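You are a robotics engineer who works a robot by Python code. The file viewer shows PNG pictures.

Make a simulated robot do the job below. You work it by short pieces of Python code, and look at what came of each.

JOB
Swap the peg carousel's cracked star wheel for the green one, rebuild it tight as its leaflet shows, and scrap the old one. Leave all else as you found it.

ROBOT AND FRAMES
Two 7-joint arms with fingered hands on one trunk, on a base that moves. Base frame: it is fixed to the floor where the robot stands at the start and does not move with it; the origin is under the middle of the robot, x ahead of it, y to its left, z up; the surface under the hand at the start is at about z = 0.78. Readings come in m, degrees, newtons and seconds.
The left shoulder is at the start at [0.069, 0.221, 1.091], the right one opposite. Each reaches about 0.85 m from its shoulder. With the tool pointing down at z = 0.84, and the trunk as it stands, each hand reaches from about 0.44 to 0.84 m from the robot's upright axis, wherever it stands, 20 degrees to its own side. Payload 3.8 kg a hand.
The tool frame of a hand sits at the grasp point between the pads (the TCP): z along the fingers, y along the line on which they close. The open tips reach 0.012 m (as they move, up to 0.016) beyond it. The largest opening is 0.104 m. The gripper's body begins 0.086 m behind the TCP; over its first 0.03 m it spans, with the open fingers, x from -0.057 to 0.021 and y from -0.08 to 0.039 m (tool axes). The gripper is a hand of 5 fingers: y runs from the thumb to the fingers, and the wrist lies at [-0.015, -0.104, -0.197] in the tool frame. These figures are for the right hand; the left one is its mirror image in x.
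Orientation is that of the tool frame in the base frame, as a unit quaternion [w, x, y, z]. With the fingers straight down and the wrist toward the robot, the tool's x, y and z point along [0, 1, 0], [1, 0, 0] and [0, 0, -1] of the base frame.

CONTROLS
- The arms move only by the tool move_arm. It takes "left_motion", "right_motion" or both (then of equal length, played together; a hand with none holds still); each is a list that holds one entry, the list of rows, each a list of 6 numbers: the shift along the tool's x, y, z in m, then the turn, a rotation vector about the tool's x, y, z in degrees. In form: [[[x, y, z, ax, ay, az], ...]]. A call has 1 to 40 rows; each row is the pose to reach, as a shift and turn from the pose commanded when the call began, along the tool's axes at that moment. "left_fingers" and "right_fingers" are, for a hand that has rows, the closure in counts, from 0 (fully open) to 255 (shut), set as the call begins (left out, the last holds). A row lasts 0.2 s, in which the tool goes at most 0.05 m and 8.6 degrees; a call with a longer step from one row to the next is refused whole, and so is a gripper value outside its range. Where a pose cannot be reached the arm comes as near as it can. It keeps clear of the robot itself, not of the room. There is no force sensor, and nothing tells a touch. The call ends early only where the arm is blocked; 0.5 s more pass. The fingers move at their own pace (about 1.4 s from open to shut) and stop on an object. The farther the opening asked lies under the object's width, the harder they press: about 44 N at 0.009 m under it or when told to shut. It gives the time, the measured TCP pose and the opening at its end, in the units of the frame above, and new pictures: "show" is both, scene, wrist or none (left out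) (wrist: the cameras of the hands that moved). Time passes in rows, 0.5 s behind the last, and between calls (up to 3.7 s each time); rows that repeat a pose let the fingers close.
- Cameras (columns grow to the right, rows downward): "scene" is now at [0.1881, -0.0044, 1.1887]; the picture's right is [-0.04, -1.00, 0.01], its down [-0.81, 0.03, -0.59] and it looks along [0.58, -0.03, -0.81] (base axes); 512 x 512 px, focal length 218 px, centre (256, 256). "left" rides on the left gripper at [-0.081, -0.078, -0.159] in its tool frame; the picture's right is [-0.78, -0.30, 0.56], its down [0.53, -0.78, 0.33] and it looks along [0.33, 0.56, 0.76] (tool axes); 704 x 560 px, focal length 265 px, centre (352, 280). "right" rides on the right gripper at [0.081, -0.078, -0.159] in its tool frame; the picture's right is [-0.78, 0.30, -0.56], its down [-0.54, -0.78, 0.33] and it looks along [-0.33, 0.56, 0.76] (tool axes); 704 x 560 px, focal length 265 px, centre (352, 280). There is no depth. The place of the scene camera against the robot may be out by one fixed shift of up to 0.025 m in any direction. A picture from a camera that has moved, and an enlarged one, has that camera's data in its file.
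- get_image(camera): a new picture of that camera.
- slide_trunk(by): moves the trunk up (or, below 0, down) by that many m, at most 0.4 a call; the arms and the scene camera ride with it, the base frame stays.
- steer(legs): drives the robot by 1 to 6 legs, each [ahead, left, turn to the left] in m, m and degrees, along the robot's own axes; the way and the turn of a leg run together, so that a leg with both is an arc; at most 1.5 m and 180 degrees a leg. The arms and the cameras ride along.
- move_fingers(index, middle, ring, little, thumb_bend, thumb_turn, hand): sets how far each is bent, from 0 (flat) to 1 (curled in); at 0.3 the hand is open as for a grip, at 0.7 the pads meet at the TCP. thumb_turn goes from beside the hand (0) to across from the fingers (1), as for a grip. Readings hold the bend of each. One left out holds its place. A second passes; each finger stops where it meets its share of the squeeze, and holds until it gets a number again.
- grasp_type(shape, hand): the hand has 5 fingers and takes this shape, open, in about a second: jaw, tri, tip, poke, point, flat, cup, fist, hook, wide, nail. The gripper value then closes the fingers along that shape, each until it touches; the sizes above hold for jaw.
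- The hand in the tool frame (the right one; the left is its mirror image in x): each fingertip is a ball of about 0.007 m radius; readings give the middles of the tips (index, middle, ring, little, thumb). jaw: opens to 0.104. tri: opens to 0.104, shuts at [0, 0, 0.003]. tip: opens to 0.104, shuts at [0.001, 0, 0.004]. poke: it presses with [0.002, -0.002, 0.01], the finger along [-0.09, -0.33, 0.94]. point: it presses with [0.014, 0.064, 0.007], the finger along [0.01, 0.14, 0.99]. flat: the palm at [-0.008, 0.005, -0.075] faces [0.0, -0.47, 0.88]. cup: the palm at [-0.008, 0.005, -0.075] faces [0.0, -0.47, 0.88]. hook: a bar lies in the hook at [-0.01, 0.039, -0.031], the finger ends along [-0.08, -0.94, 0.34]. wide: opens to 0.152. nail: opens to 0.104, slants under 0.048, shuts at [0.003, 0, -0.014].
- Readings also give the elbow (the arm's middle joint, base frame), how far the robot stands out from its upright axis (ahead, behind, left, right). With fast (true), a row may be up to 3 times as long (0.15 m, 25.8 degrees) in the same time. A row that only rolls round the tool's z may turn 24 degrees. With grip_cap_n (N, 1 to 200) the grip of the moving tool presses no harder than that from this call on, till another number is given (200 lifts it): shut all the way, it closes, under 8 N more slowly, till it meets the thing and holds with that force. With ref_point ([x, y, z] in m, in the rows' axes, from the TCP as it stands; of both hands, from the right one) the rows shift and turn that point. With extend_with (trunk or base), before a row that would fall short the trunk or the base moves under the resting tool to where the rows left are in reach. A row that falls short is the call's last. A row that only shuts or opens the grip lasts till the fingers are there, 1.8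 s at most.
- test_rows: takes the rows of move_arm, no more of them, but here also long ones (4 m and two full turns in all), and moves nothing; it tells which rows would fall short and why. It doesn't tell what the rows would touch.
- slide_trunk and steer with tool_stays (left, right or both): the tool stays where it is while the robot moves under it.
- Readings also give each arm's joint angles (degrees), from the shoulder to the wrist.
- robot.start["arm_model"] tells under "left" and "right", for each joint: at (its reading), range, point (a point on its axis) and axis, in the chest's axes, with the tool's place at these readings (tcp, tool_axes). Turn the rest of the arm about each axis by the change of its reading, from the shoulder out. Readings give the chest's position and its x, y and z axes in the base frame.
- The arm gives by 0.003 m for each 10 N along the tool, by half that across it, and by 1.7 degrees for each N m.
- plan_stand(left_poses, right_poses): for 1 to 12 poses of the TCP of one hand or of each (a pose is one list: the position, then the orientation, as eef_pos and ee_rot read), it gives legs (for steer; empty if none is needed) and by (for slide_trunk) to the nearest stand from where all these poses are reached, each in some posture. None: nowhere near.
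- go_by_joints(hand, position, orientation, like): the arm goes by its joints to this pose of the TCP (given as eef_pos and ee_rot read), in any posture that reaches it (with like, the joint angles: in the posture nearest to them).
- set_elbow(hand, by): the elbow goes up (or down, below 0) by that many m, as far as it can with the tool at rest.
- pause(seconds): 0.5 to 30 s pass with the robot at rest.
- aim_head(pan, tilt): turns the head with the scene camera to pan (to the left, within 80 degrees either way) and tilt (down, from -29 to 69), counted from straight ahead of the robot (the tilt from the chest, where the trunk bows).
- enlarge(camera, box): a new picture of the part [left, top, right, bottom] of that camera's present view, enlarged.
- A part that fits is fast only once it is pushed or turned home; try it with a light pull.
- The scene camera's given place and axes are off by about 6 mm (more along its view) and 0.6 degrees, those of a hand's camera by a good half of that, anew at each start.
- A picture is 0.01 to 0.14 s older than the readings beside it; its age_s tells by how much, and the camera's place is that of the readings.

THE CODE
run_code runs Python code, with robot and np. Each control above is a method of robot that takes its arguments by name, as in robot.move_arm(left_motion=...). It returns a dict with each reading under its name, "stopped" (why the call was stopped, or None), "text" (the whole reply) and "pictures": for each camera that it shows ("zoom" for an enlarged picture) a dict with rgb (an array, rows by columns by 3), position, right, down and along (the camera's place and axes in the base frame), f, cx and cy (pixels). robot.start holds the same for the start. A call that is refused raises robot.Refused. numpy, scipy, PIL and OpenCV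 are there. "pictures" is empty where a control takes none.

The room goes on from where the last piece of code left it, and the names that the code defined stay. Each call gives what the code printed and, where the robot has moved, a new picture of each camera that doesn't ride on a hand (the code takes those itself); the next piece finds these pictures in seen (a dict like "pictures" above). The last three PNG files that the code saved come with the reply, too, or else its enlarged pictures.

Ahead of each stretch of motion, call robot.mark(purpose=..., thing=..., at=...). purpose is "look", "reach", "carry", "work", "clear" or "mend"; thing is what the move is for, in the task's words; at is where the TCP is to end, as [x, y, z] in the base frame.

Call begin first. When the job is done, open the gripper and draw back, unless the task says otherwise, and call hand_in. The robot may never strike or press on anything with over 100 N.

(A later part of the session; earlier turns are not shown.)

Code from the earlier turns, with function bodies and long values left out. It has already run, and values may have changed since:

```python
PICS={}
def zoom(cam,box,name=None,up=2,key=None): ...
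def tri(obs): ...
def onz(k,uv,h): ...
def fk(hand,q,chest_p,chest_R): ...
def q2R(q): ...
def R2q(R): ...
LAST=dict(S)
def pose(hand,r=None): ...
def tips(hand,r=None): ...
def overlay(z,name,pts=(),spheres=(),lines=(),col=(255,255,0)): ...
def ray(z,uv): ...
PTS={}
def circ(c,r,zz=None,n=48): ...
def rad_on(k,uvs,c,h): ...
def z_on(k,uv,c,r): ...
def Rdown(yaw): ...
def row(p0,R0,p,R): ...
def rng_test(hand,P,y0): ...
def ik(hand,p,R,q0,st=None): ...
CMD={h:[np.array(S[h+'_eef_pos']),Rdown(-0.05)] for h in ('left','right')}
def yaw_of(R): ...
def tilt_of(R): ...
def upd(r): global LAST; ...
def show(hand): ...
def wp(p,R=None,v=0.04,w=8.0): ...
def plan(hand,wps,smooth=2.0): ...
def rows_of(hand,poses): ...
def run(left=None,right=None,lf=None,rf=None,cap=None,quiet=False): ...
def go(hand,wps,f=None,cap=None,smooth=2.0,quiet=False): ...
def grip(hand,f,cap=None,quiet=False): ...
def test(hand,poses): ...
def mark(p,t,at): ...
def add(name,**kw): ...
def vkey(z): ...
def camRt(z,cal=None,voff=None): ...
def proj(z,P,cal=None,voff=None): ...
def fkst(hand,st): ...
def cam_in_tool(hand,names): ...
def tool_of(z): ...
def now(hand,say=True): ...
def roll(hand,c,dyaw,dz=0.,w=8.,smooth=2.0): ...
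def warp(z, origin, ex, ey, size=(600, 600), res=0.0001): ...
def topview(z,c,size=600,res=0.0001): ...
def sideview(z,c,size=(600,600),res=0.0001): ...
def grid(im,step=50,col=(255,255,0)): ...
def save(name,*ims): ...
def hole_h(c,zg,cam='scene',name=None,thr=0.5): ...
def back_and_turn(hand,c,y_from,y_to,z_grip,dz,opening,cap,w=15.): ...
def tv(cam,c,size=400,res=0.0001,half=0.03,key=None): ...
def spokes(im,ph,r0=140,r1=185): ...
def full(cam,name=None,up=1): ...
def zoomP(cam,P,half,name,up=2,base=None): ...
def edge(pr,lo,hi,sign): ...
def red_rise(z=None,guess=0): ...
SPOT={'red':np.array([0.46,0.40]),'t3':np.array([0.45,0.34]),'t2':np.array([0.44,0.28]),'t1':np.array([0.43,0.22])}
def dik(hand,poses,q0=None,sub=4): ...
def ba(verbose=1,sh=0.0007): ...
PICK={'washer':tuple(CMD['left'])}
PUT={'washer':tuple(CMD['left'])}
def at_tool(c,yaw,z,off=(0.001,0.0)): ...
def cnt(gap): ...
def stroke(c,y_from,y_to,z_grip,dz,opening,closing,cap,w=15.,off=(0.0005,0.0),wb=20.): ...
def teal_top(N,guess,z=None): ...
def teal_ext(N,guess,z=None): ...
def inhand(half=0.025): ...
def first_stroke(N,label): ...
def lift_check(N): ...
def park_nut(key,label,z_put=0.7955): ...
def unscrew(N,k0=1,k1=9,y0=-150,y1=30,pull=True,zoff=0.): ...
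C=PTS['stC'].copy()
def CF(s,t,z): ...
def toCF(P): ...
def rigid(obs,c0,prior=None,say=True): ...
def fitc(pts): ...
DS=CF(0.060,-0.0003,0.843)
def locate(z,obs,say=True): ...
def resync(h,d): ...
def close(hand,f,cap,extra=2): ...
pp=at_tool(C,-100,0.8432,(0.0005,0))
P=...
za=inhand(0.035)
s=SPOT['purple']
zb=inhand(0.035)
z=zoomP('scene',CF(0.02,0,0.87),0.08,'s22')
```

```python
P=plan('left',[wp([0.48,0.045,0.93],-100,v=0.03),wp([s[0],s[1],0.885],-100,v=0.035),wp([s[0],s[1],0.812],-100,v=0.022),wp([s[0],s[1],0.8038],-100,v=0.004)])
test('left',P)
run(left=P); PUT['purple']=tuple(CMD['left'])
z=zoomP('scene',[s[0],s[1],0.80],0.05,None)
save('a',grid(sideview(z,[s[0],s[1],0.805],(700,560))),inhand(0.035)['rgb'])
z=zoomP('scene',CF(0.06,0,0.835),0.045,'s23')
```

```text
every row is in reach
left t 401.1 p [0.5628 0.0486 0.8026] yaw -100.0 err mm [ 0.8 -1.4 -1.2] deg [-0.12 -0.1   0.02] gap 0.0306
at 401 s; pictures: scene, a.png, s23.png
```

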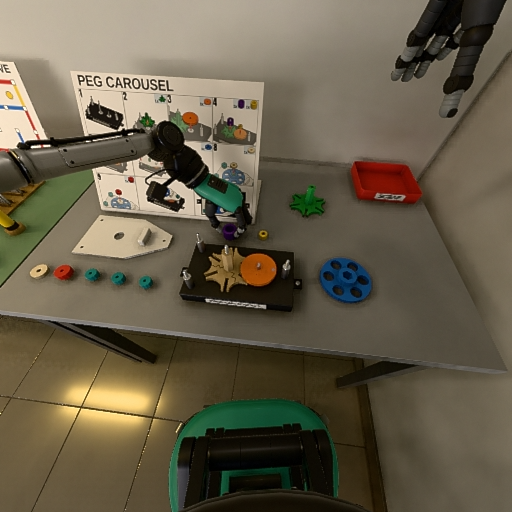

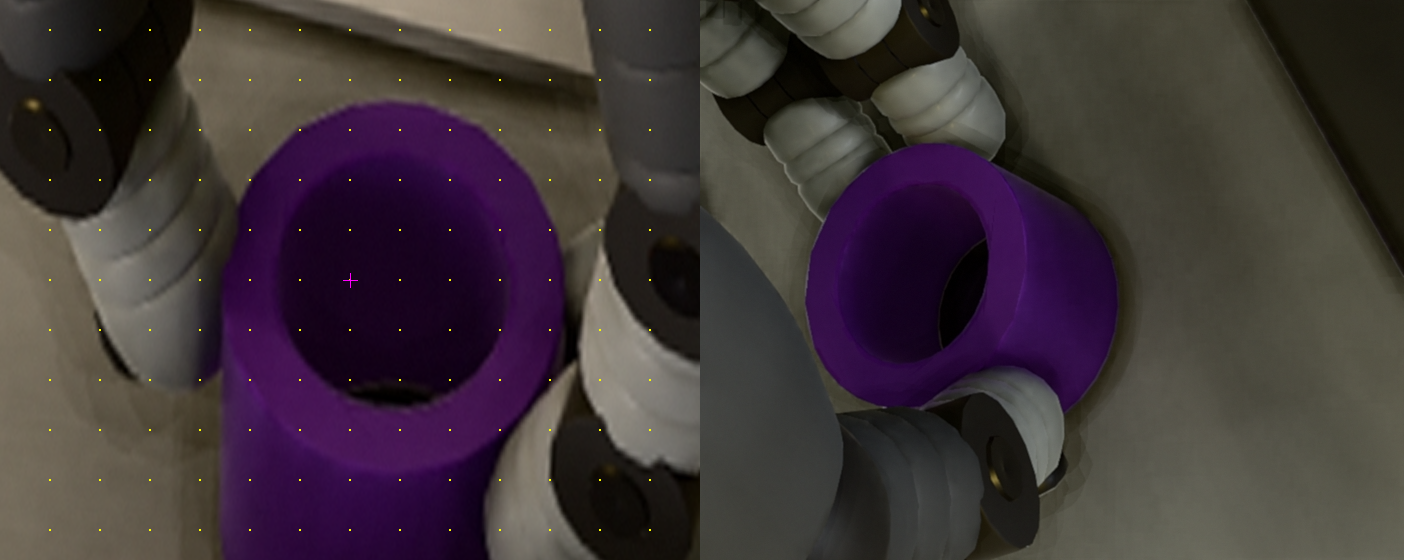

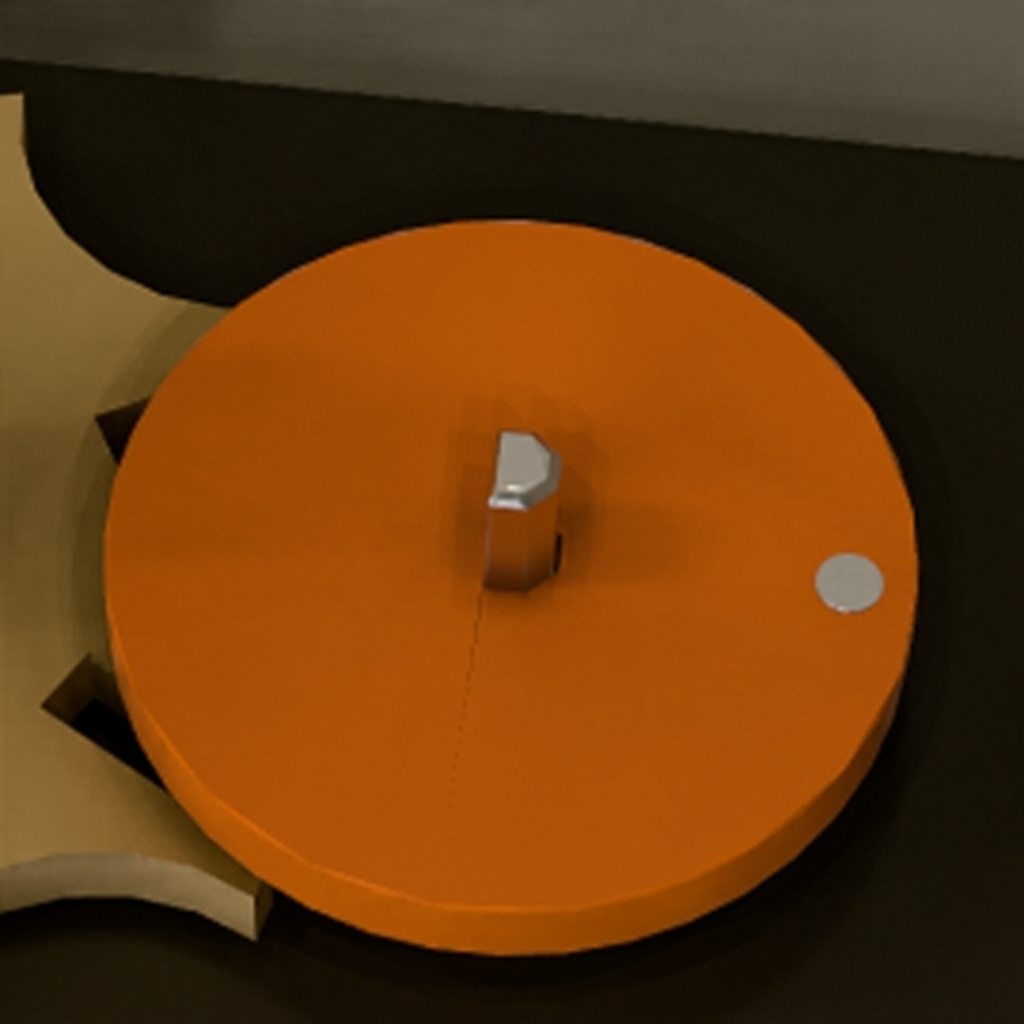

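```python
mark('clear','purple spacer',[s[0],s[1],0.84])
grip('left',128,quiet=True)
po=at_tool(DS,-140,0.8315,(0.0005,0))
mark('reach','orange driver wheel',po)
go('left',[wp([s[0],s[1],0.835],-100,v=0.02)],smooth=1,quiet=True)
P=plan('left',[wp([0.535,0.01,0.905],-108),wp([po[0]+0.01,po[1]-0.003,0.915],-140,v=0.035),wp([po[0],po[1],0.89],-140,v=0.02),wp([po[0],po[1],0.852],-140,v=0.016)])
run(left=P,lf=42); print(LAST['left_fingertips'])
z=zoomP('scene',[s[0],s[1],0.80],0.05,None); PICS['s_pur']=z
z2=zoomP('scene',CF(0.06,0,0.85),0.085,'a')
z=zoomP('left',CF(0.05,0,0.835),0.07,'l16')
```

```text
left t 406.6 p [ 0.4298 -0.0166  0.8493] yaw -139.6 err mm [-0.6 -0.1 -2.7] deg [-0.1   0.05  0.35] gap 0.0858 
[[-0.0095, 0.0506, 0.0038], [0.0088, 0.0517, 0.0037], [0.0251, -0.0065, -0.0557], [0.0361, -0.0078, -0.0617], [0.0001, -0.0512, 0.0025]]
at 407 s; pictures: scene, a.png, l16.png
```

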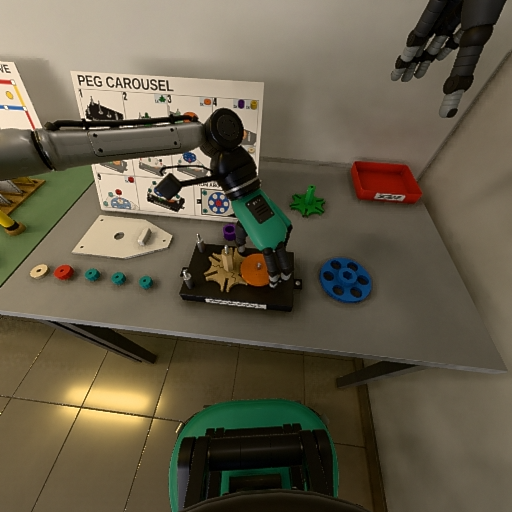

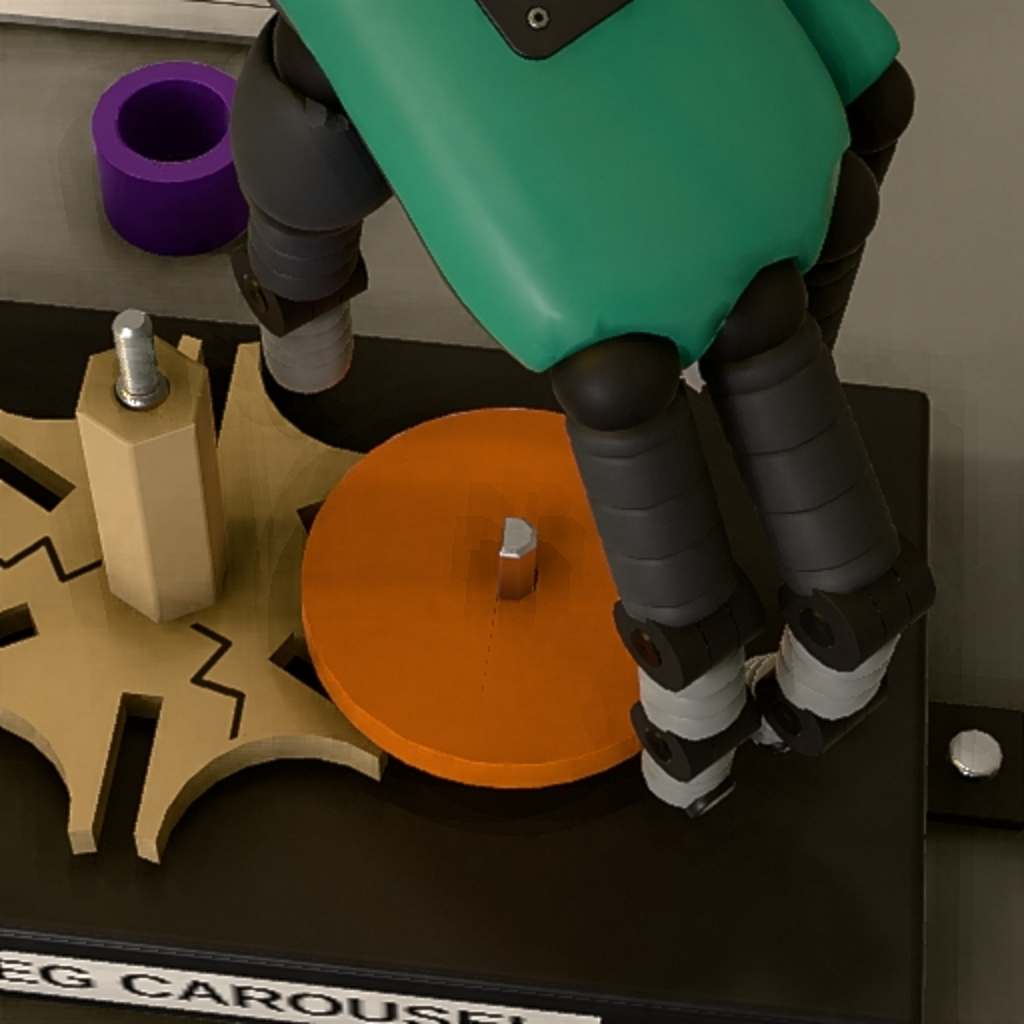

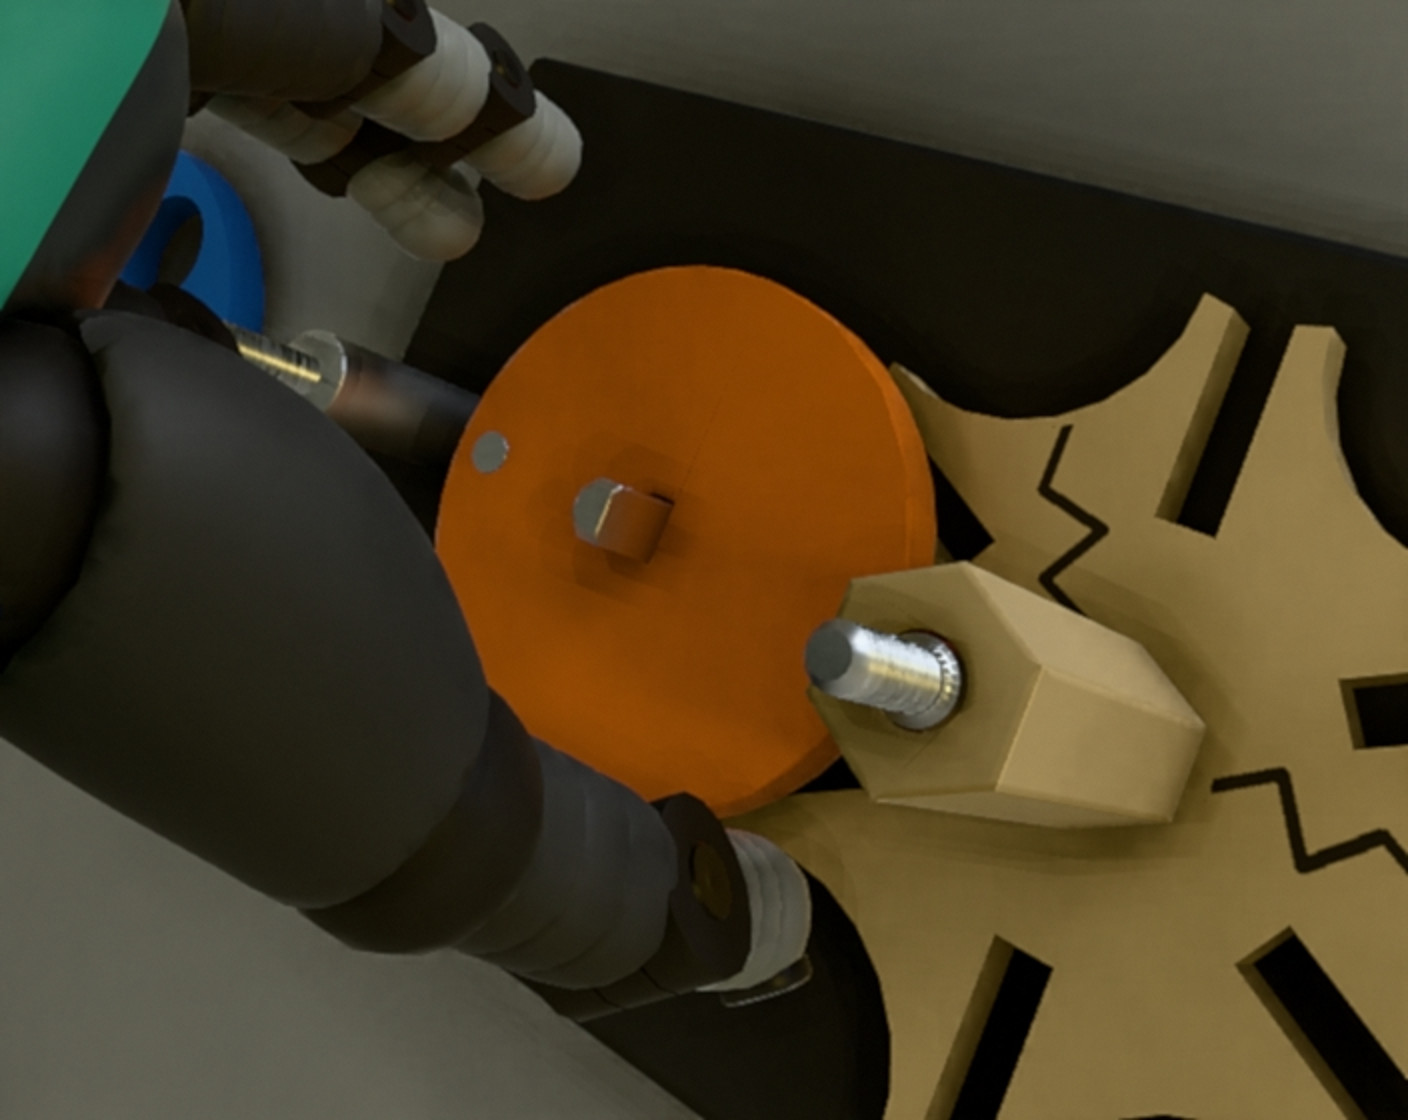

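```python
SL={}
def star_model(phase,z0,cen):   # slot inner corners and prong tips, top face
    out=[]
    for k in range(6):
        a=np.radians(phase+60*k); u=np.array([np.cos(a),np.sin(a),0]); v=np.array([-u[1],u[0],0])
        for sg in (-1,1): out.append(np.array([cen[0],cen[1],z0])+0.0251*u+sg*0.0035*v)
    return np.array(out)
p,R=locate(PICS['l16'],[(PTS['stC'],(828,654)),(CF(0.0904,-0.0004,0.8312),(490,452))])
go('left',[wp(po+[0,0,0.0005],-140,v=0.009)],quiet=True)
close('left',102,14,3)
PICK['orange']=tuple(CMD['left'])
za=inhand(0.05); PICS['o0']=za
zs=zoomP('scene',CF(0.06,0,0.83),0.06,'a')
save('b',za['rgb'])
```

```text
cam corr [ 0.69  1.46 -0.03] rms 0.78 true-cmd [-1.02  0.69 -1.9 ] [-0.05  0.19  0.22]
left t 409.5 p [ 0.4318 -0.0165  0.832 ] yaw -139.5 err mm [ 1.4 -0.   0. ] deg [-0.1   0.05  0.46] gap 0.0656 
  tips [[-0.0086, 0.0404, 0.0043], [0.009, 0.0405, 0.0029], [-0.0001, -0.0412, 0.0034]]
at 410 s; pictures: scene, a.png, b.png
```

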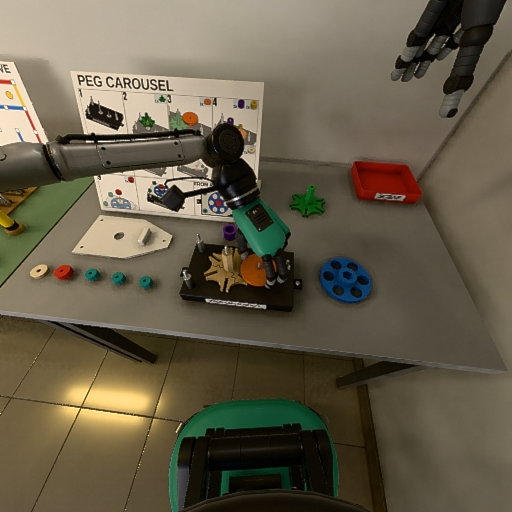

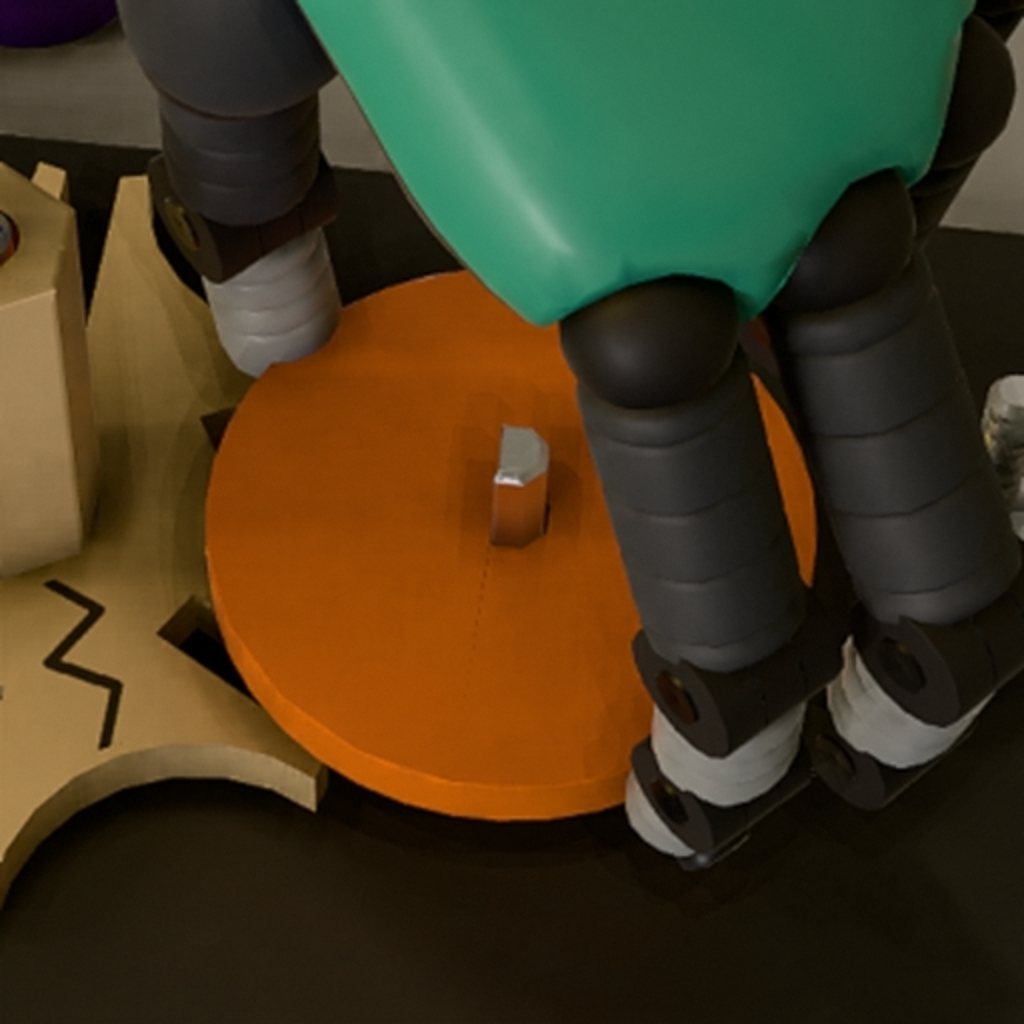

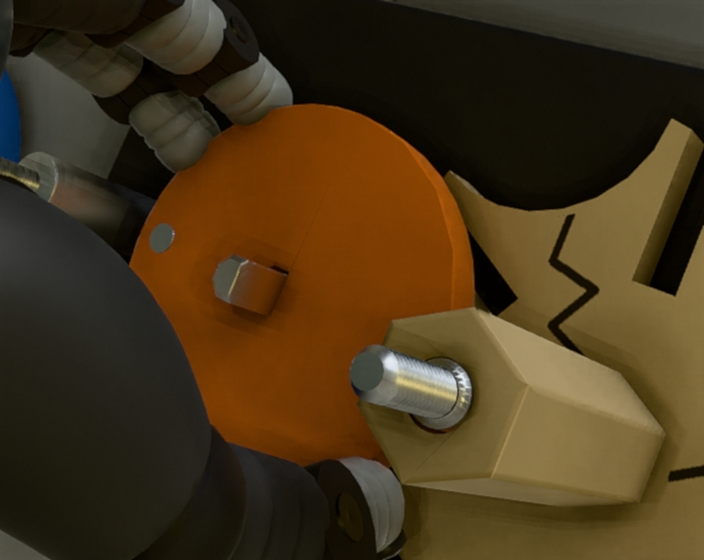

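```python
SPOT['orange']=np.array([0.545,-0.15]); s=SPOT['orange']
mark('carry','orange driver wheel',[s[0],s[1],0.799])
p0=CMD['left'][0].copy()
go('left',[wp(p0+[0,0,0.03],None,v=0.005),wp(p0+[0,0,0.058],None,v=0.012)],smooth=1.5)
print(np.array(LAST['left_fingertips'])[[0,1,4]])
zb=inhand(0.05); PICS['o1']=zb
zs=zoomP('scene',CF(0.05,0,0.85),0.08,'s24')
save('b',zb['rgb'])
```

```text
left t 411.9 p [ 0.4284 -0.0153  0.89  ] yaw -139.6 err mm [-2.   1.2  0. ] deg [-0.26 -0.01  0.35] gap 0.0654 
[[-0.0086  0.0404  0.0043]
 [ 0.009   0.0405  0.0029]
 [-0.0008 -0.0404  0.0033]]
at 412 s; pictures: scene, s24.png, b.png
```

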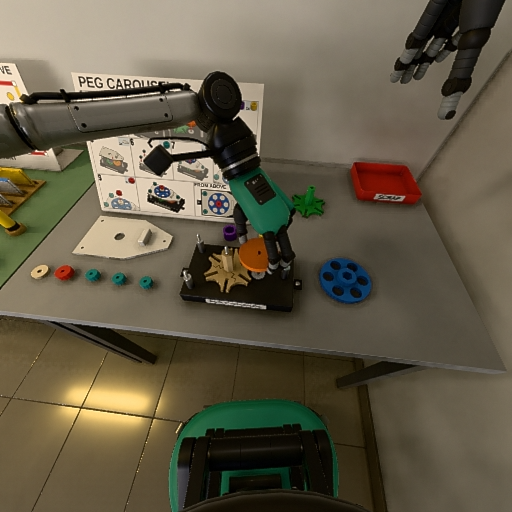

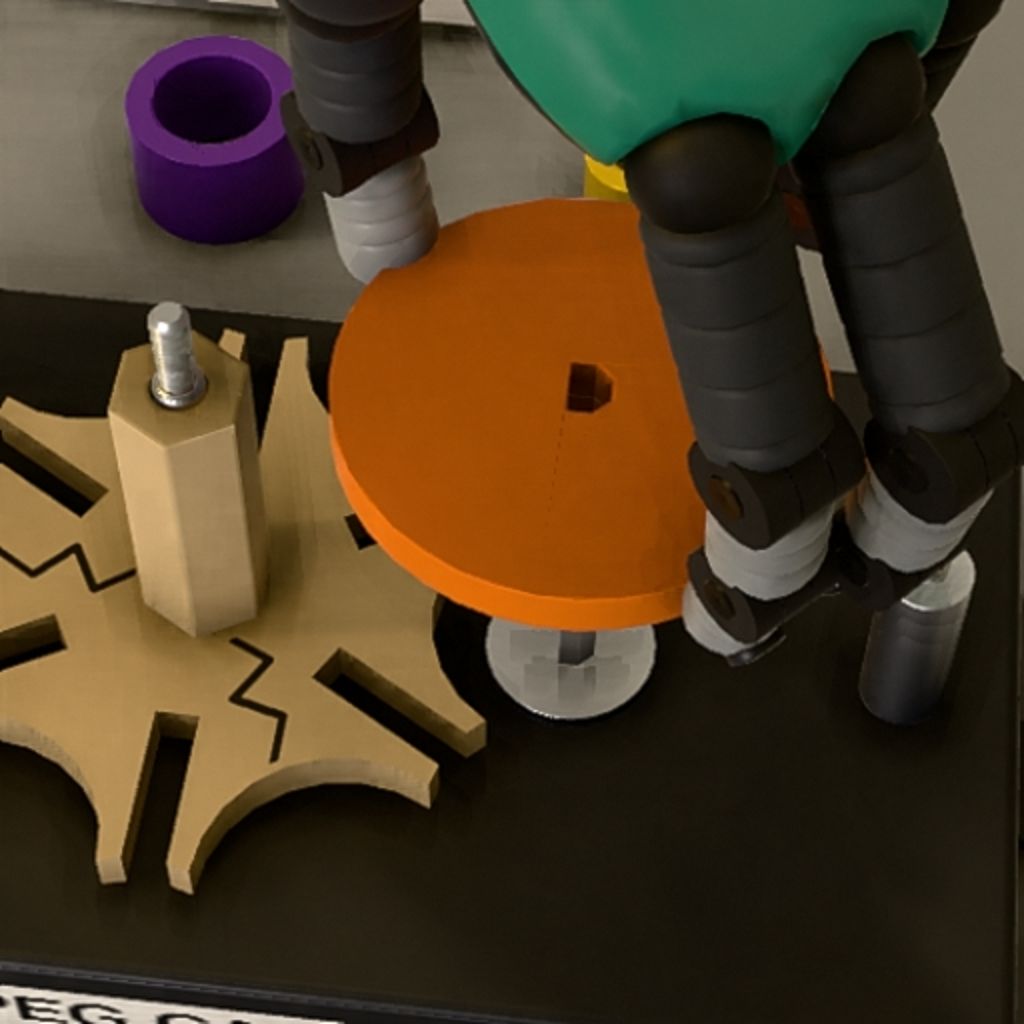

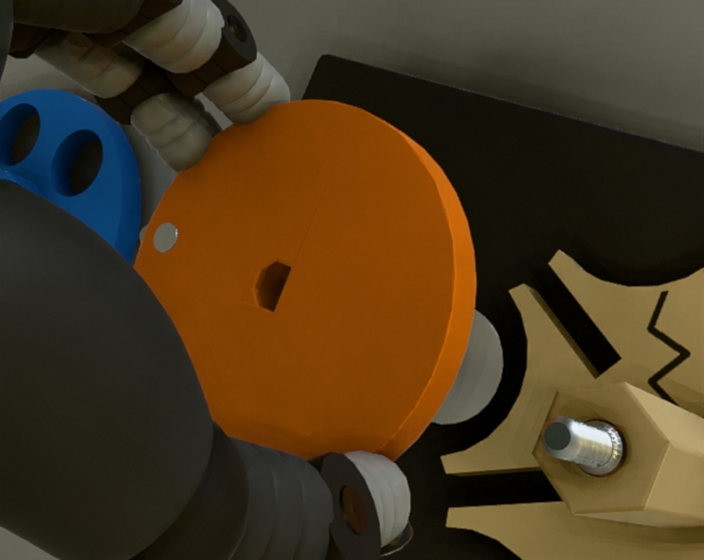

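```python
P=plan('left',[wp([0.465,-0.045,0.90],-130,v=0.03),wp([s[0],s[1],0.86],-90,v=0.035),wp([s[0],s[1],0.807],-90,v=0.02),wp([s[0],s[1],0.7985],-90,v=0.004)])
test('left',P)
run(left=P); PUT['orange']=tuple(CMD['left']); print(LAST['left_joint angles'])
z=zoomP('scene',[s[0],s[1],0.80],0.07,'a',up=1.4)
save('b',inhand(0.05)['rgb'])
```

```text
every row is in reach
left t 415.1 p [ 0.5454 -0.1495  0.7994] yaw -90.0 err mm [0.4 0.5 0.9] deg [ 0.11 -0.23 -0.  ] gap 0.0651 
[100.2, 2.4, -105.8, 60.0, 123.3, -46.4, -46.7]
at 415 s; pictures: scene, a.png, b.png
```

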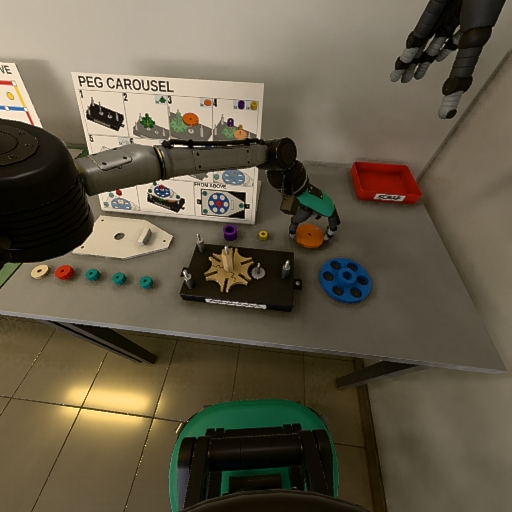

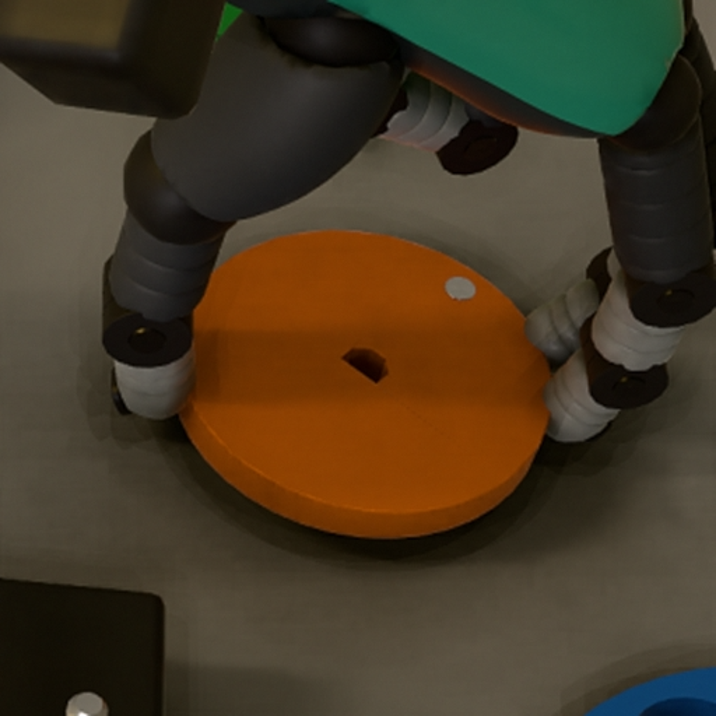

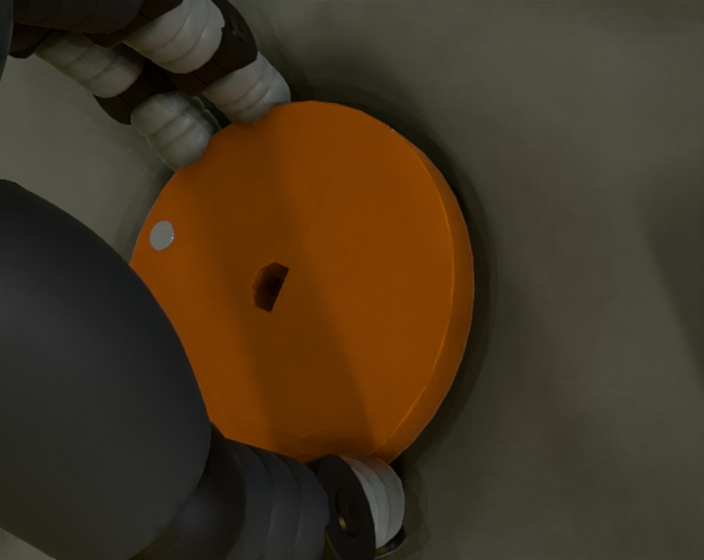

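```python
mark('clear','orange driver wheel',[0.47,0.27,0.93])
grip('left',42,quiet=True)
P=plan('left',[wp([s[0],s[1],0.84],-90,v=0.02),wp([0.52,-0.08,0.935],-85),wp([0.48,0.16,0.94],-62),wp([0.47,0.27,0.93],-50)])
test('left',P)
run(left=P)
z=zoomP('scene',[s[0],s[1],0.80],0.06,None); PICS['s_or']=z
save('a',grid(topview(z,[s[0],s[1],0.7975],800,0.0001)))
z=zoomP('scene',[0.74,-0.41,0.80],0.15,'s25')
z=zoomP('left',CF(0.01,0,0.84),0.095,'l17')
```

```text
every row is in reach
left t 420.3 p [0.4693 0.2687 0.9301] yaw -50.0 err mm [-0.7 -1.3  0.1] deg [-0.11 -0.04 -0.01] gap 0.0878
at 420 s; pictures: scene, a.png, s25.png, l17.png
```

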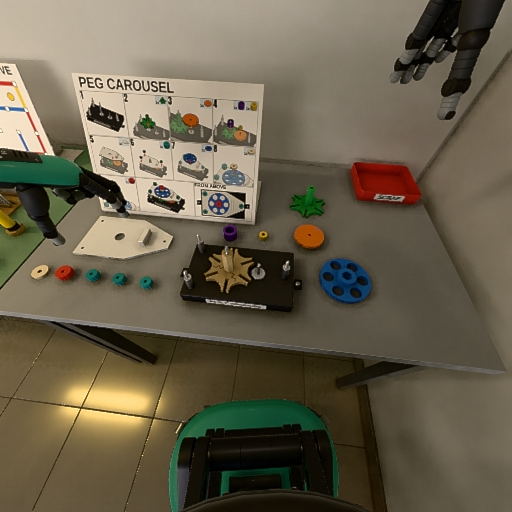

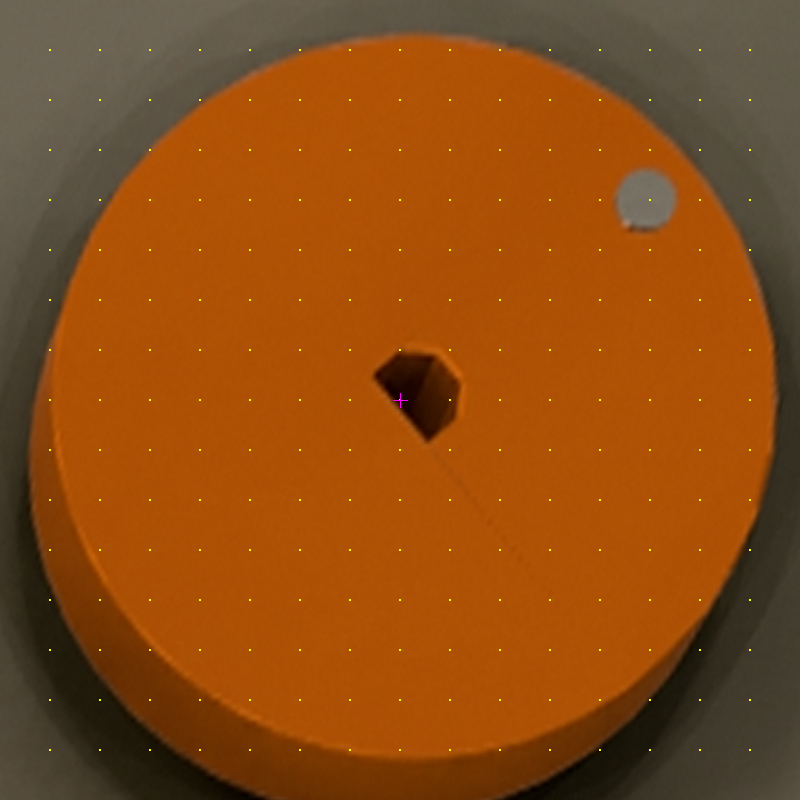

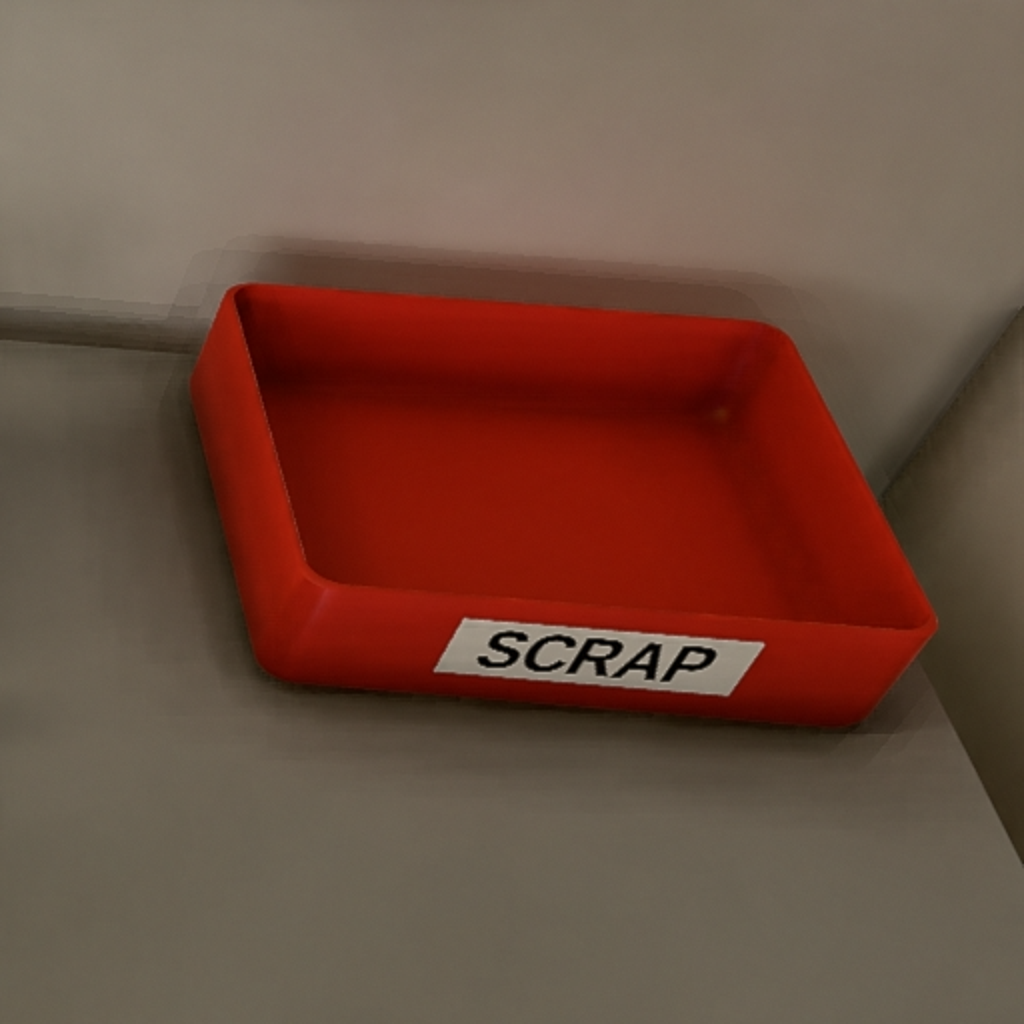

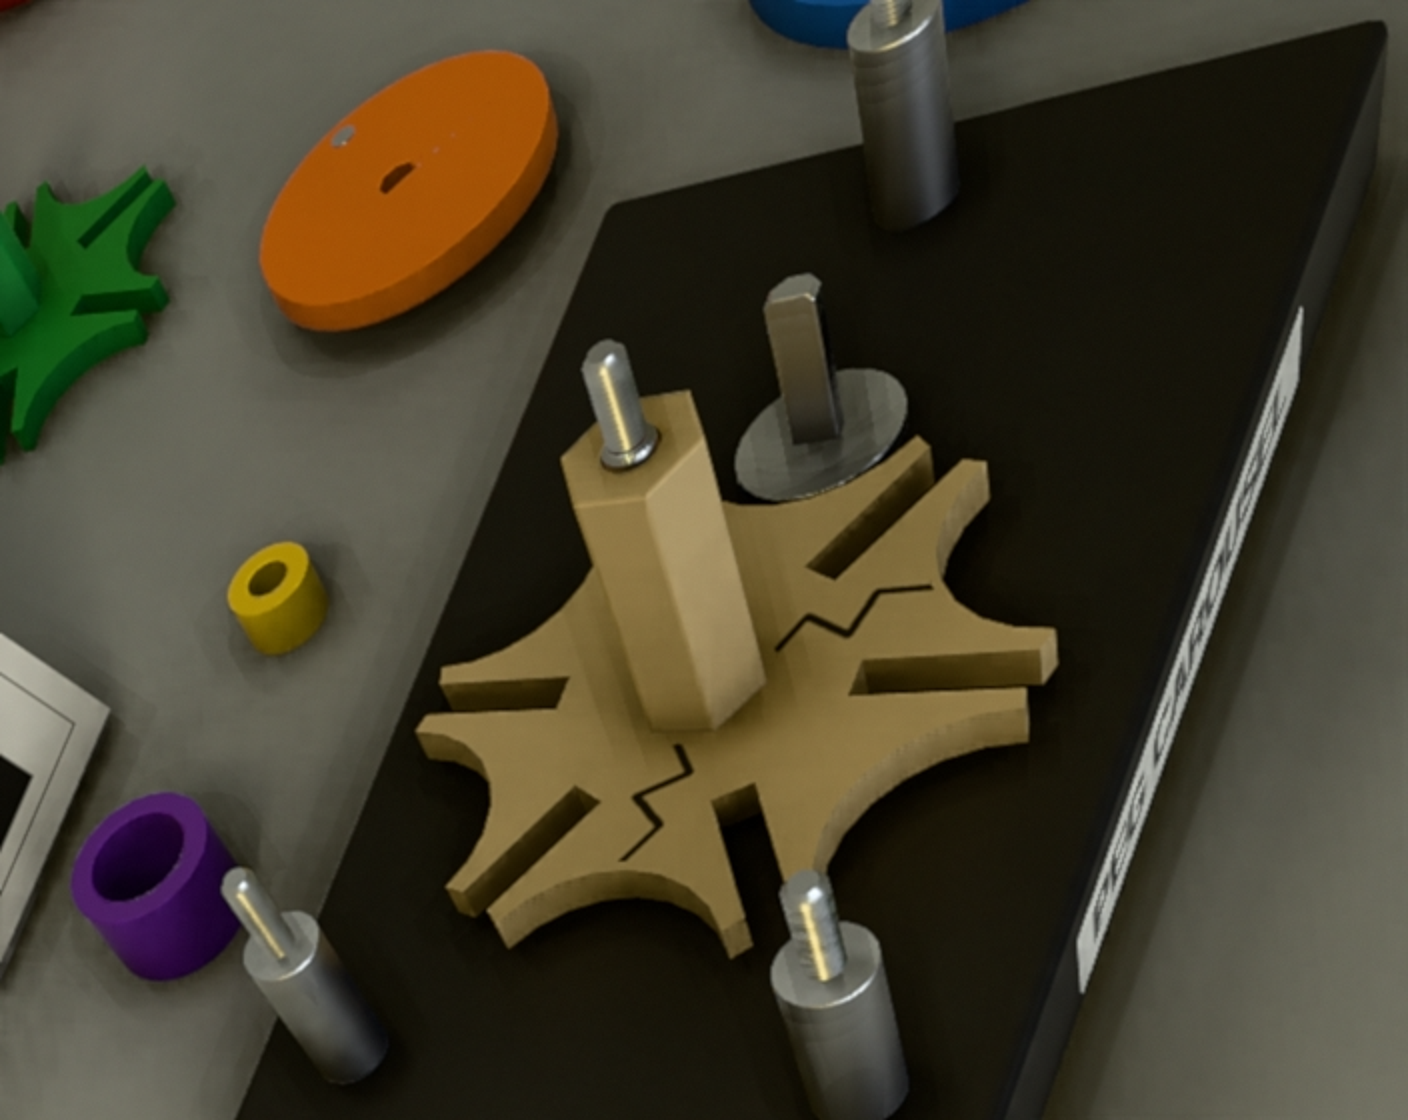

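```python
add('l17',stC=(605,350),stBL=(237,878),stFL=(805,886),leaf=(109,711))
foot=[onz('s25',uv,0.7805) for uv in [(300,684),(840,727),(193,390),(250,640)]]; print(foot)
for h in (0.815,0.82,0.825,0.83):
    print(h,[onz('s25',uv,h).round(3)[:2].tolist() for uv in [(340,586),(910,630),(233,300),(305,560),(260,284),(760,321),(795,345),(935,610)]])
def wallgap(e): return (e[1]-0.077)-(-0.485-0.15*e[0])
def sim(hand,wps,q0=None,cmd=None):
    old=CMD[hand]
    if cmd is not None: CMD[hand]=list(cmd)
    P=plan(hand,wps); CMD[hand]=old
    o=dik(hand,P,q0); g=[wallgap(x[1]) for x in o]; i=int(np.argmin(g))
    print('end q',o[-1][0].round(0),'elbow',o[-1][1].round(3),'min wall gap',round(g[i],3),'at',P[i][0].round(2),o[i][1].round(2),'maxerr',round(max(x[3] for x in o),4))
    return o[-1][0],P[-1]
q,c=sim('right',[wp([0.48,-0.05,1.02],10),wp([C[0],C[1],0.93],19.5),wp([C[0],C[1],0.868],19.5)])
q,c=sim('right',[wp([C[0],C[1],0.965],19.5),wp([0.56,-0.07,0.96],15),wp([0.69,-0.24,0.95],0),wp([0.738,-0.40,0.92],-20),wp([0.738,-0.40,0.84],-20)],q,c)
q,c=sim('right',[wp([0.738,-0.40,0.89],-20),wp([0.70,-0.25,0.90],0),wp([0.672,-0.173,0.88],12),wp([0.672,-0.173,0.835],12)],q,c)
q,c=sim('right',[wp([0.672,-0.173,0.90],12),wp([0.56,-0.07,0.96],18),wp([C[0],C[1],0.96],21),wp([C[0],C[1],0.868],21)],q,c)
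q,c=sim('right',[wp([C[0],C[1],0.93],21),wp([0.58,-0.2,1.05],10)],q,c)
```

```text
[array([ 0.6905, -0.3377,  0.7805]), array([ 0.6686, -0.4862,  0.7805]), array([ 0.8322, -0.3499,  0.7805]), array([ 0.7099, -0.3294,  0.7805])]
0.815 [[0.69, -0.334], [0.668, -0.484], [0.827, -0.348], [0.701, -0.328], [0.835, -0.359], [0.813, -0.509], [0.8, -0.514], [0.676, -0.495]]
0.82 [[0.683, -0.33], [0.662, -0.478], [0.819, -0.343], [0.695, -0.324], [0.827, -0.354], [0.805, -0.502], [0.792, -0.507], [0.67, -0.488]]
0.825 [[0.677, -0.325], [0.656, -0.471], [0.811, -0.339], [0.688, -0.32], [0.819, -0.35], [0.797, -0.495], [0.785, -0.5], [0.664, -0.482]]
0.83 [[0.671, -0.321], [0.65, -0.465], [0.803, -0.334], [0.682, -0.315], [0.811, -0.345], [0.789, -0.489], [0.777, -0.494], [0.657, -0.476]]
end q [  76.   26.  -73.  122. -142.   92. -115.] elbow [ 0.318 -0.324  0.981] min wall gap 0.018 at [ 0.51 -0.21  1.1 ] [ 0.27 -0.43  1.08] maxerr 0.0
end q [  82.   37.  -56.   47. -133.   61. -152.] elbow [ 0.306 -0.377  1.024] min wall gap 0.06 at [ 0.66 -0.2   0.95] [ 0.3  -0.39  1.04] maxerr 0.0
end q [  74.   37.  -59.   81. -129.   65. -154.] elbow [ 0.293 -0.378  0.992] min wall gap 0.061 at [ 0.71 -0.3   0.9 ] [ 0.3  -0.39  1.03] maxerr 0.0
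end q [  75.   26.  -72.  122. -142.   91. -117.] elbow [ 0.317 -0.325  0.979] min wall gap 0.069 at [ 0.61 -0.12  0.93] [ 0.3  -0.38  1.02] maxerr 0.0
end q [  89.   47.  -47.  101. -116.   94. -148.] elbow [ 0.28  -0.42   1.064] min wall gap 0.03 at [ 0.58 -0.2   1.05] [ 0.28 -0.42  1.06] maxerr 0.0
at 420 s; pictures: none, as the robot has not moved
```

```python
mark('reach','cracked star wheel',[C[0],C[1],0.868])
upd(robot.grasp_type(shape='tri',hand='right'))
P=plan('right',[wp([0.465,-0.02,0.995],14)])
test('right',P)
run(right=P,rf=166); print(LAST['right_joint angles'],LAST['right_elbow'],LAST['right_fingertips'],LAST['stands out'])
z=zoomP('right',CF(0.01,0,0.84),0.12,'r3')
overlay(z,'r3',pts=[PTS[k] for k in ('stC','stR','stFL','stBL','leaf')])
```

```text
every row is in reach
right t 423.3 p [ 0.4662 -0.0199  0.9938] yaw 14.0 err mm [ 1.2  0.1 -1.2] deg [-0.27  0.21 -0.03] gap 0.0351 
[91.2, 33.0, -62.1, 121.8, -121.6, 99.4, -116.9] [0.3259, -0.3585, 1.0606] [[0.009, 0.0251, 0.0038], [-0.0085, 0.0255, 0.0045], [-0.0244, -0.0073, -0.0546], [-0.0367, -0.0084, -0.0615], [0.0002, -0.0261, 0.0026]] [0.532, 0.324, 0.577, 0.422]
at 423 s; pictures: scene, r3.png
```

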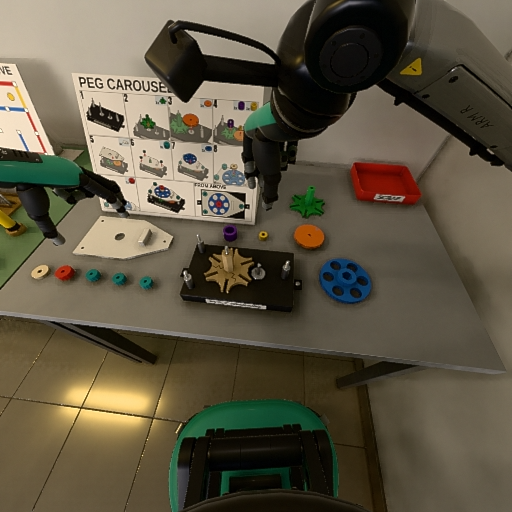

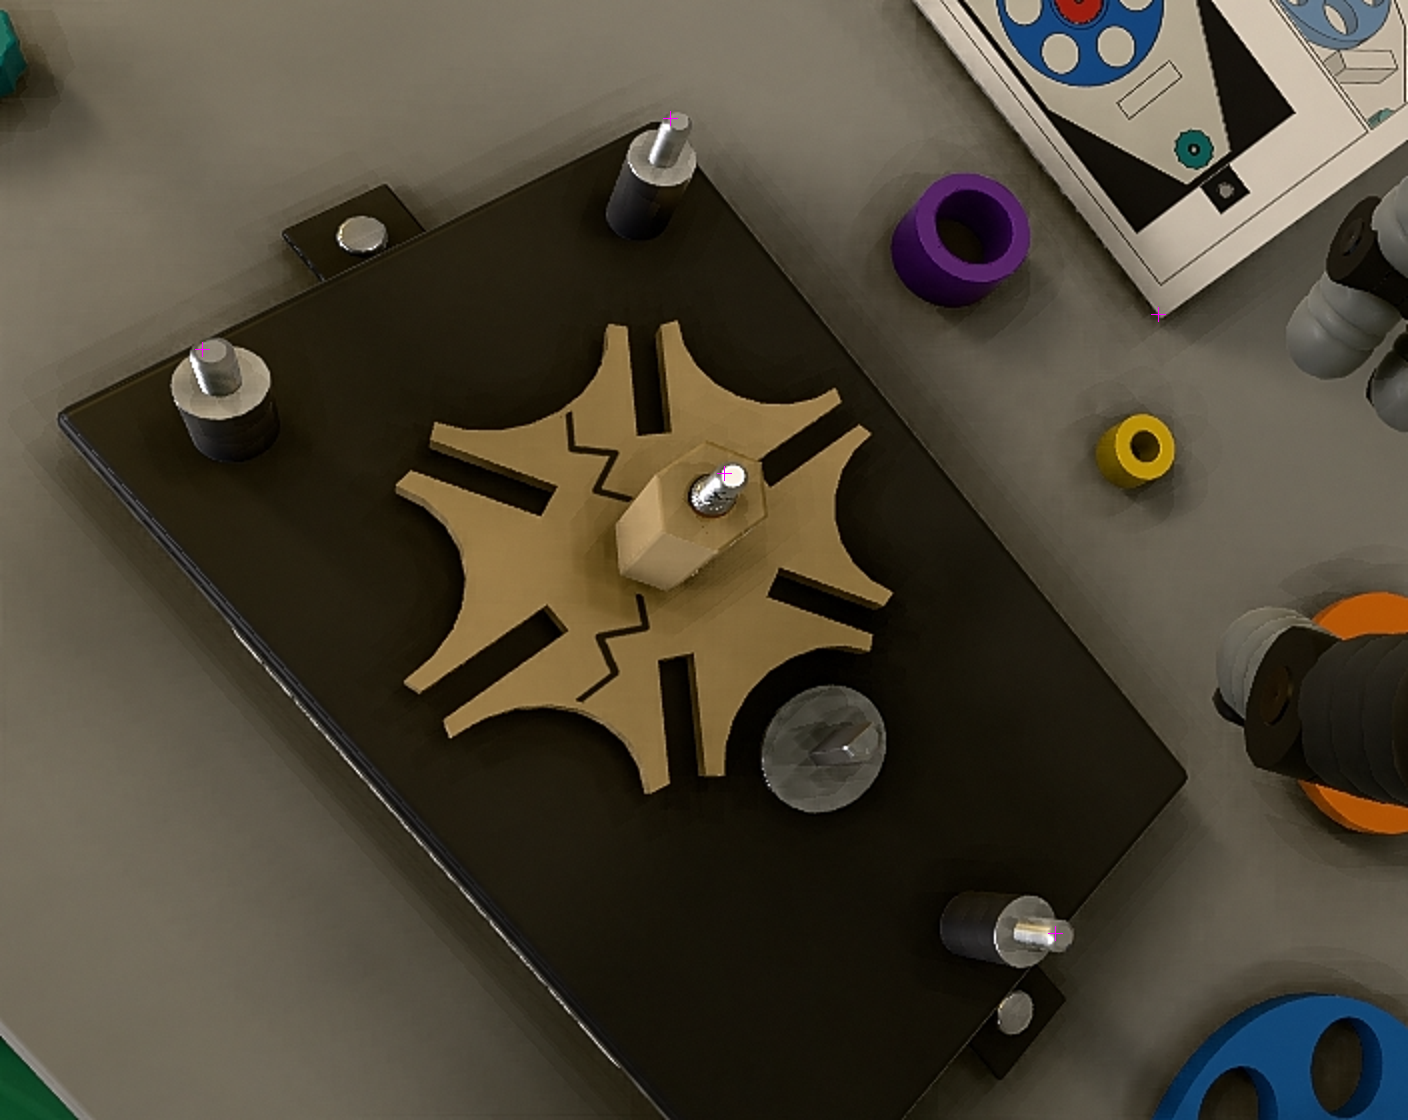

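```python
add('r3',stC=(734,475),stBL=(680,122),stFL=(211,351),stR=(1062,934),leaf=(1163,317),scR=(1015,1013))
P=plan('right',[wp([C[0],C[1],0.935],19.5),wp([C[0],C[1],0.89],19.5,v=0.016)])
run(right=P); print(LAST['right_joint angles'],LAST['right_elbow'])
z=zoomP('right',CF(0.0,0,0.85),0.10,'r4')
overlay(z,'r4',pts=[PTS[k] for k in ('stC','stR','stFL','stBL','leaf')])
z=zoomP('left',CF(0,0,0.87),0.05,'a',up=1)
```

```text
right t 425.3 p [0.441  0.0429 0.8891] yaw 19.3 err mm [ 0.6  0.6 -0.9] deg [ 0.04  0.25 -0.22] gap 0.0349 
[83.7, 26.6, -75.0, 122.4, -135.5, 91.3, -111.8] [0.3305, -0.3235, 1.0139]
at 425 s; pictures: scene, r4.png, a.png
```

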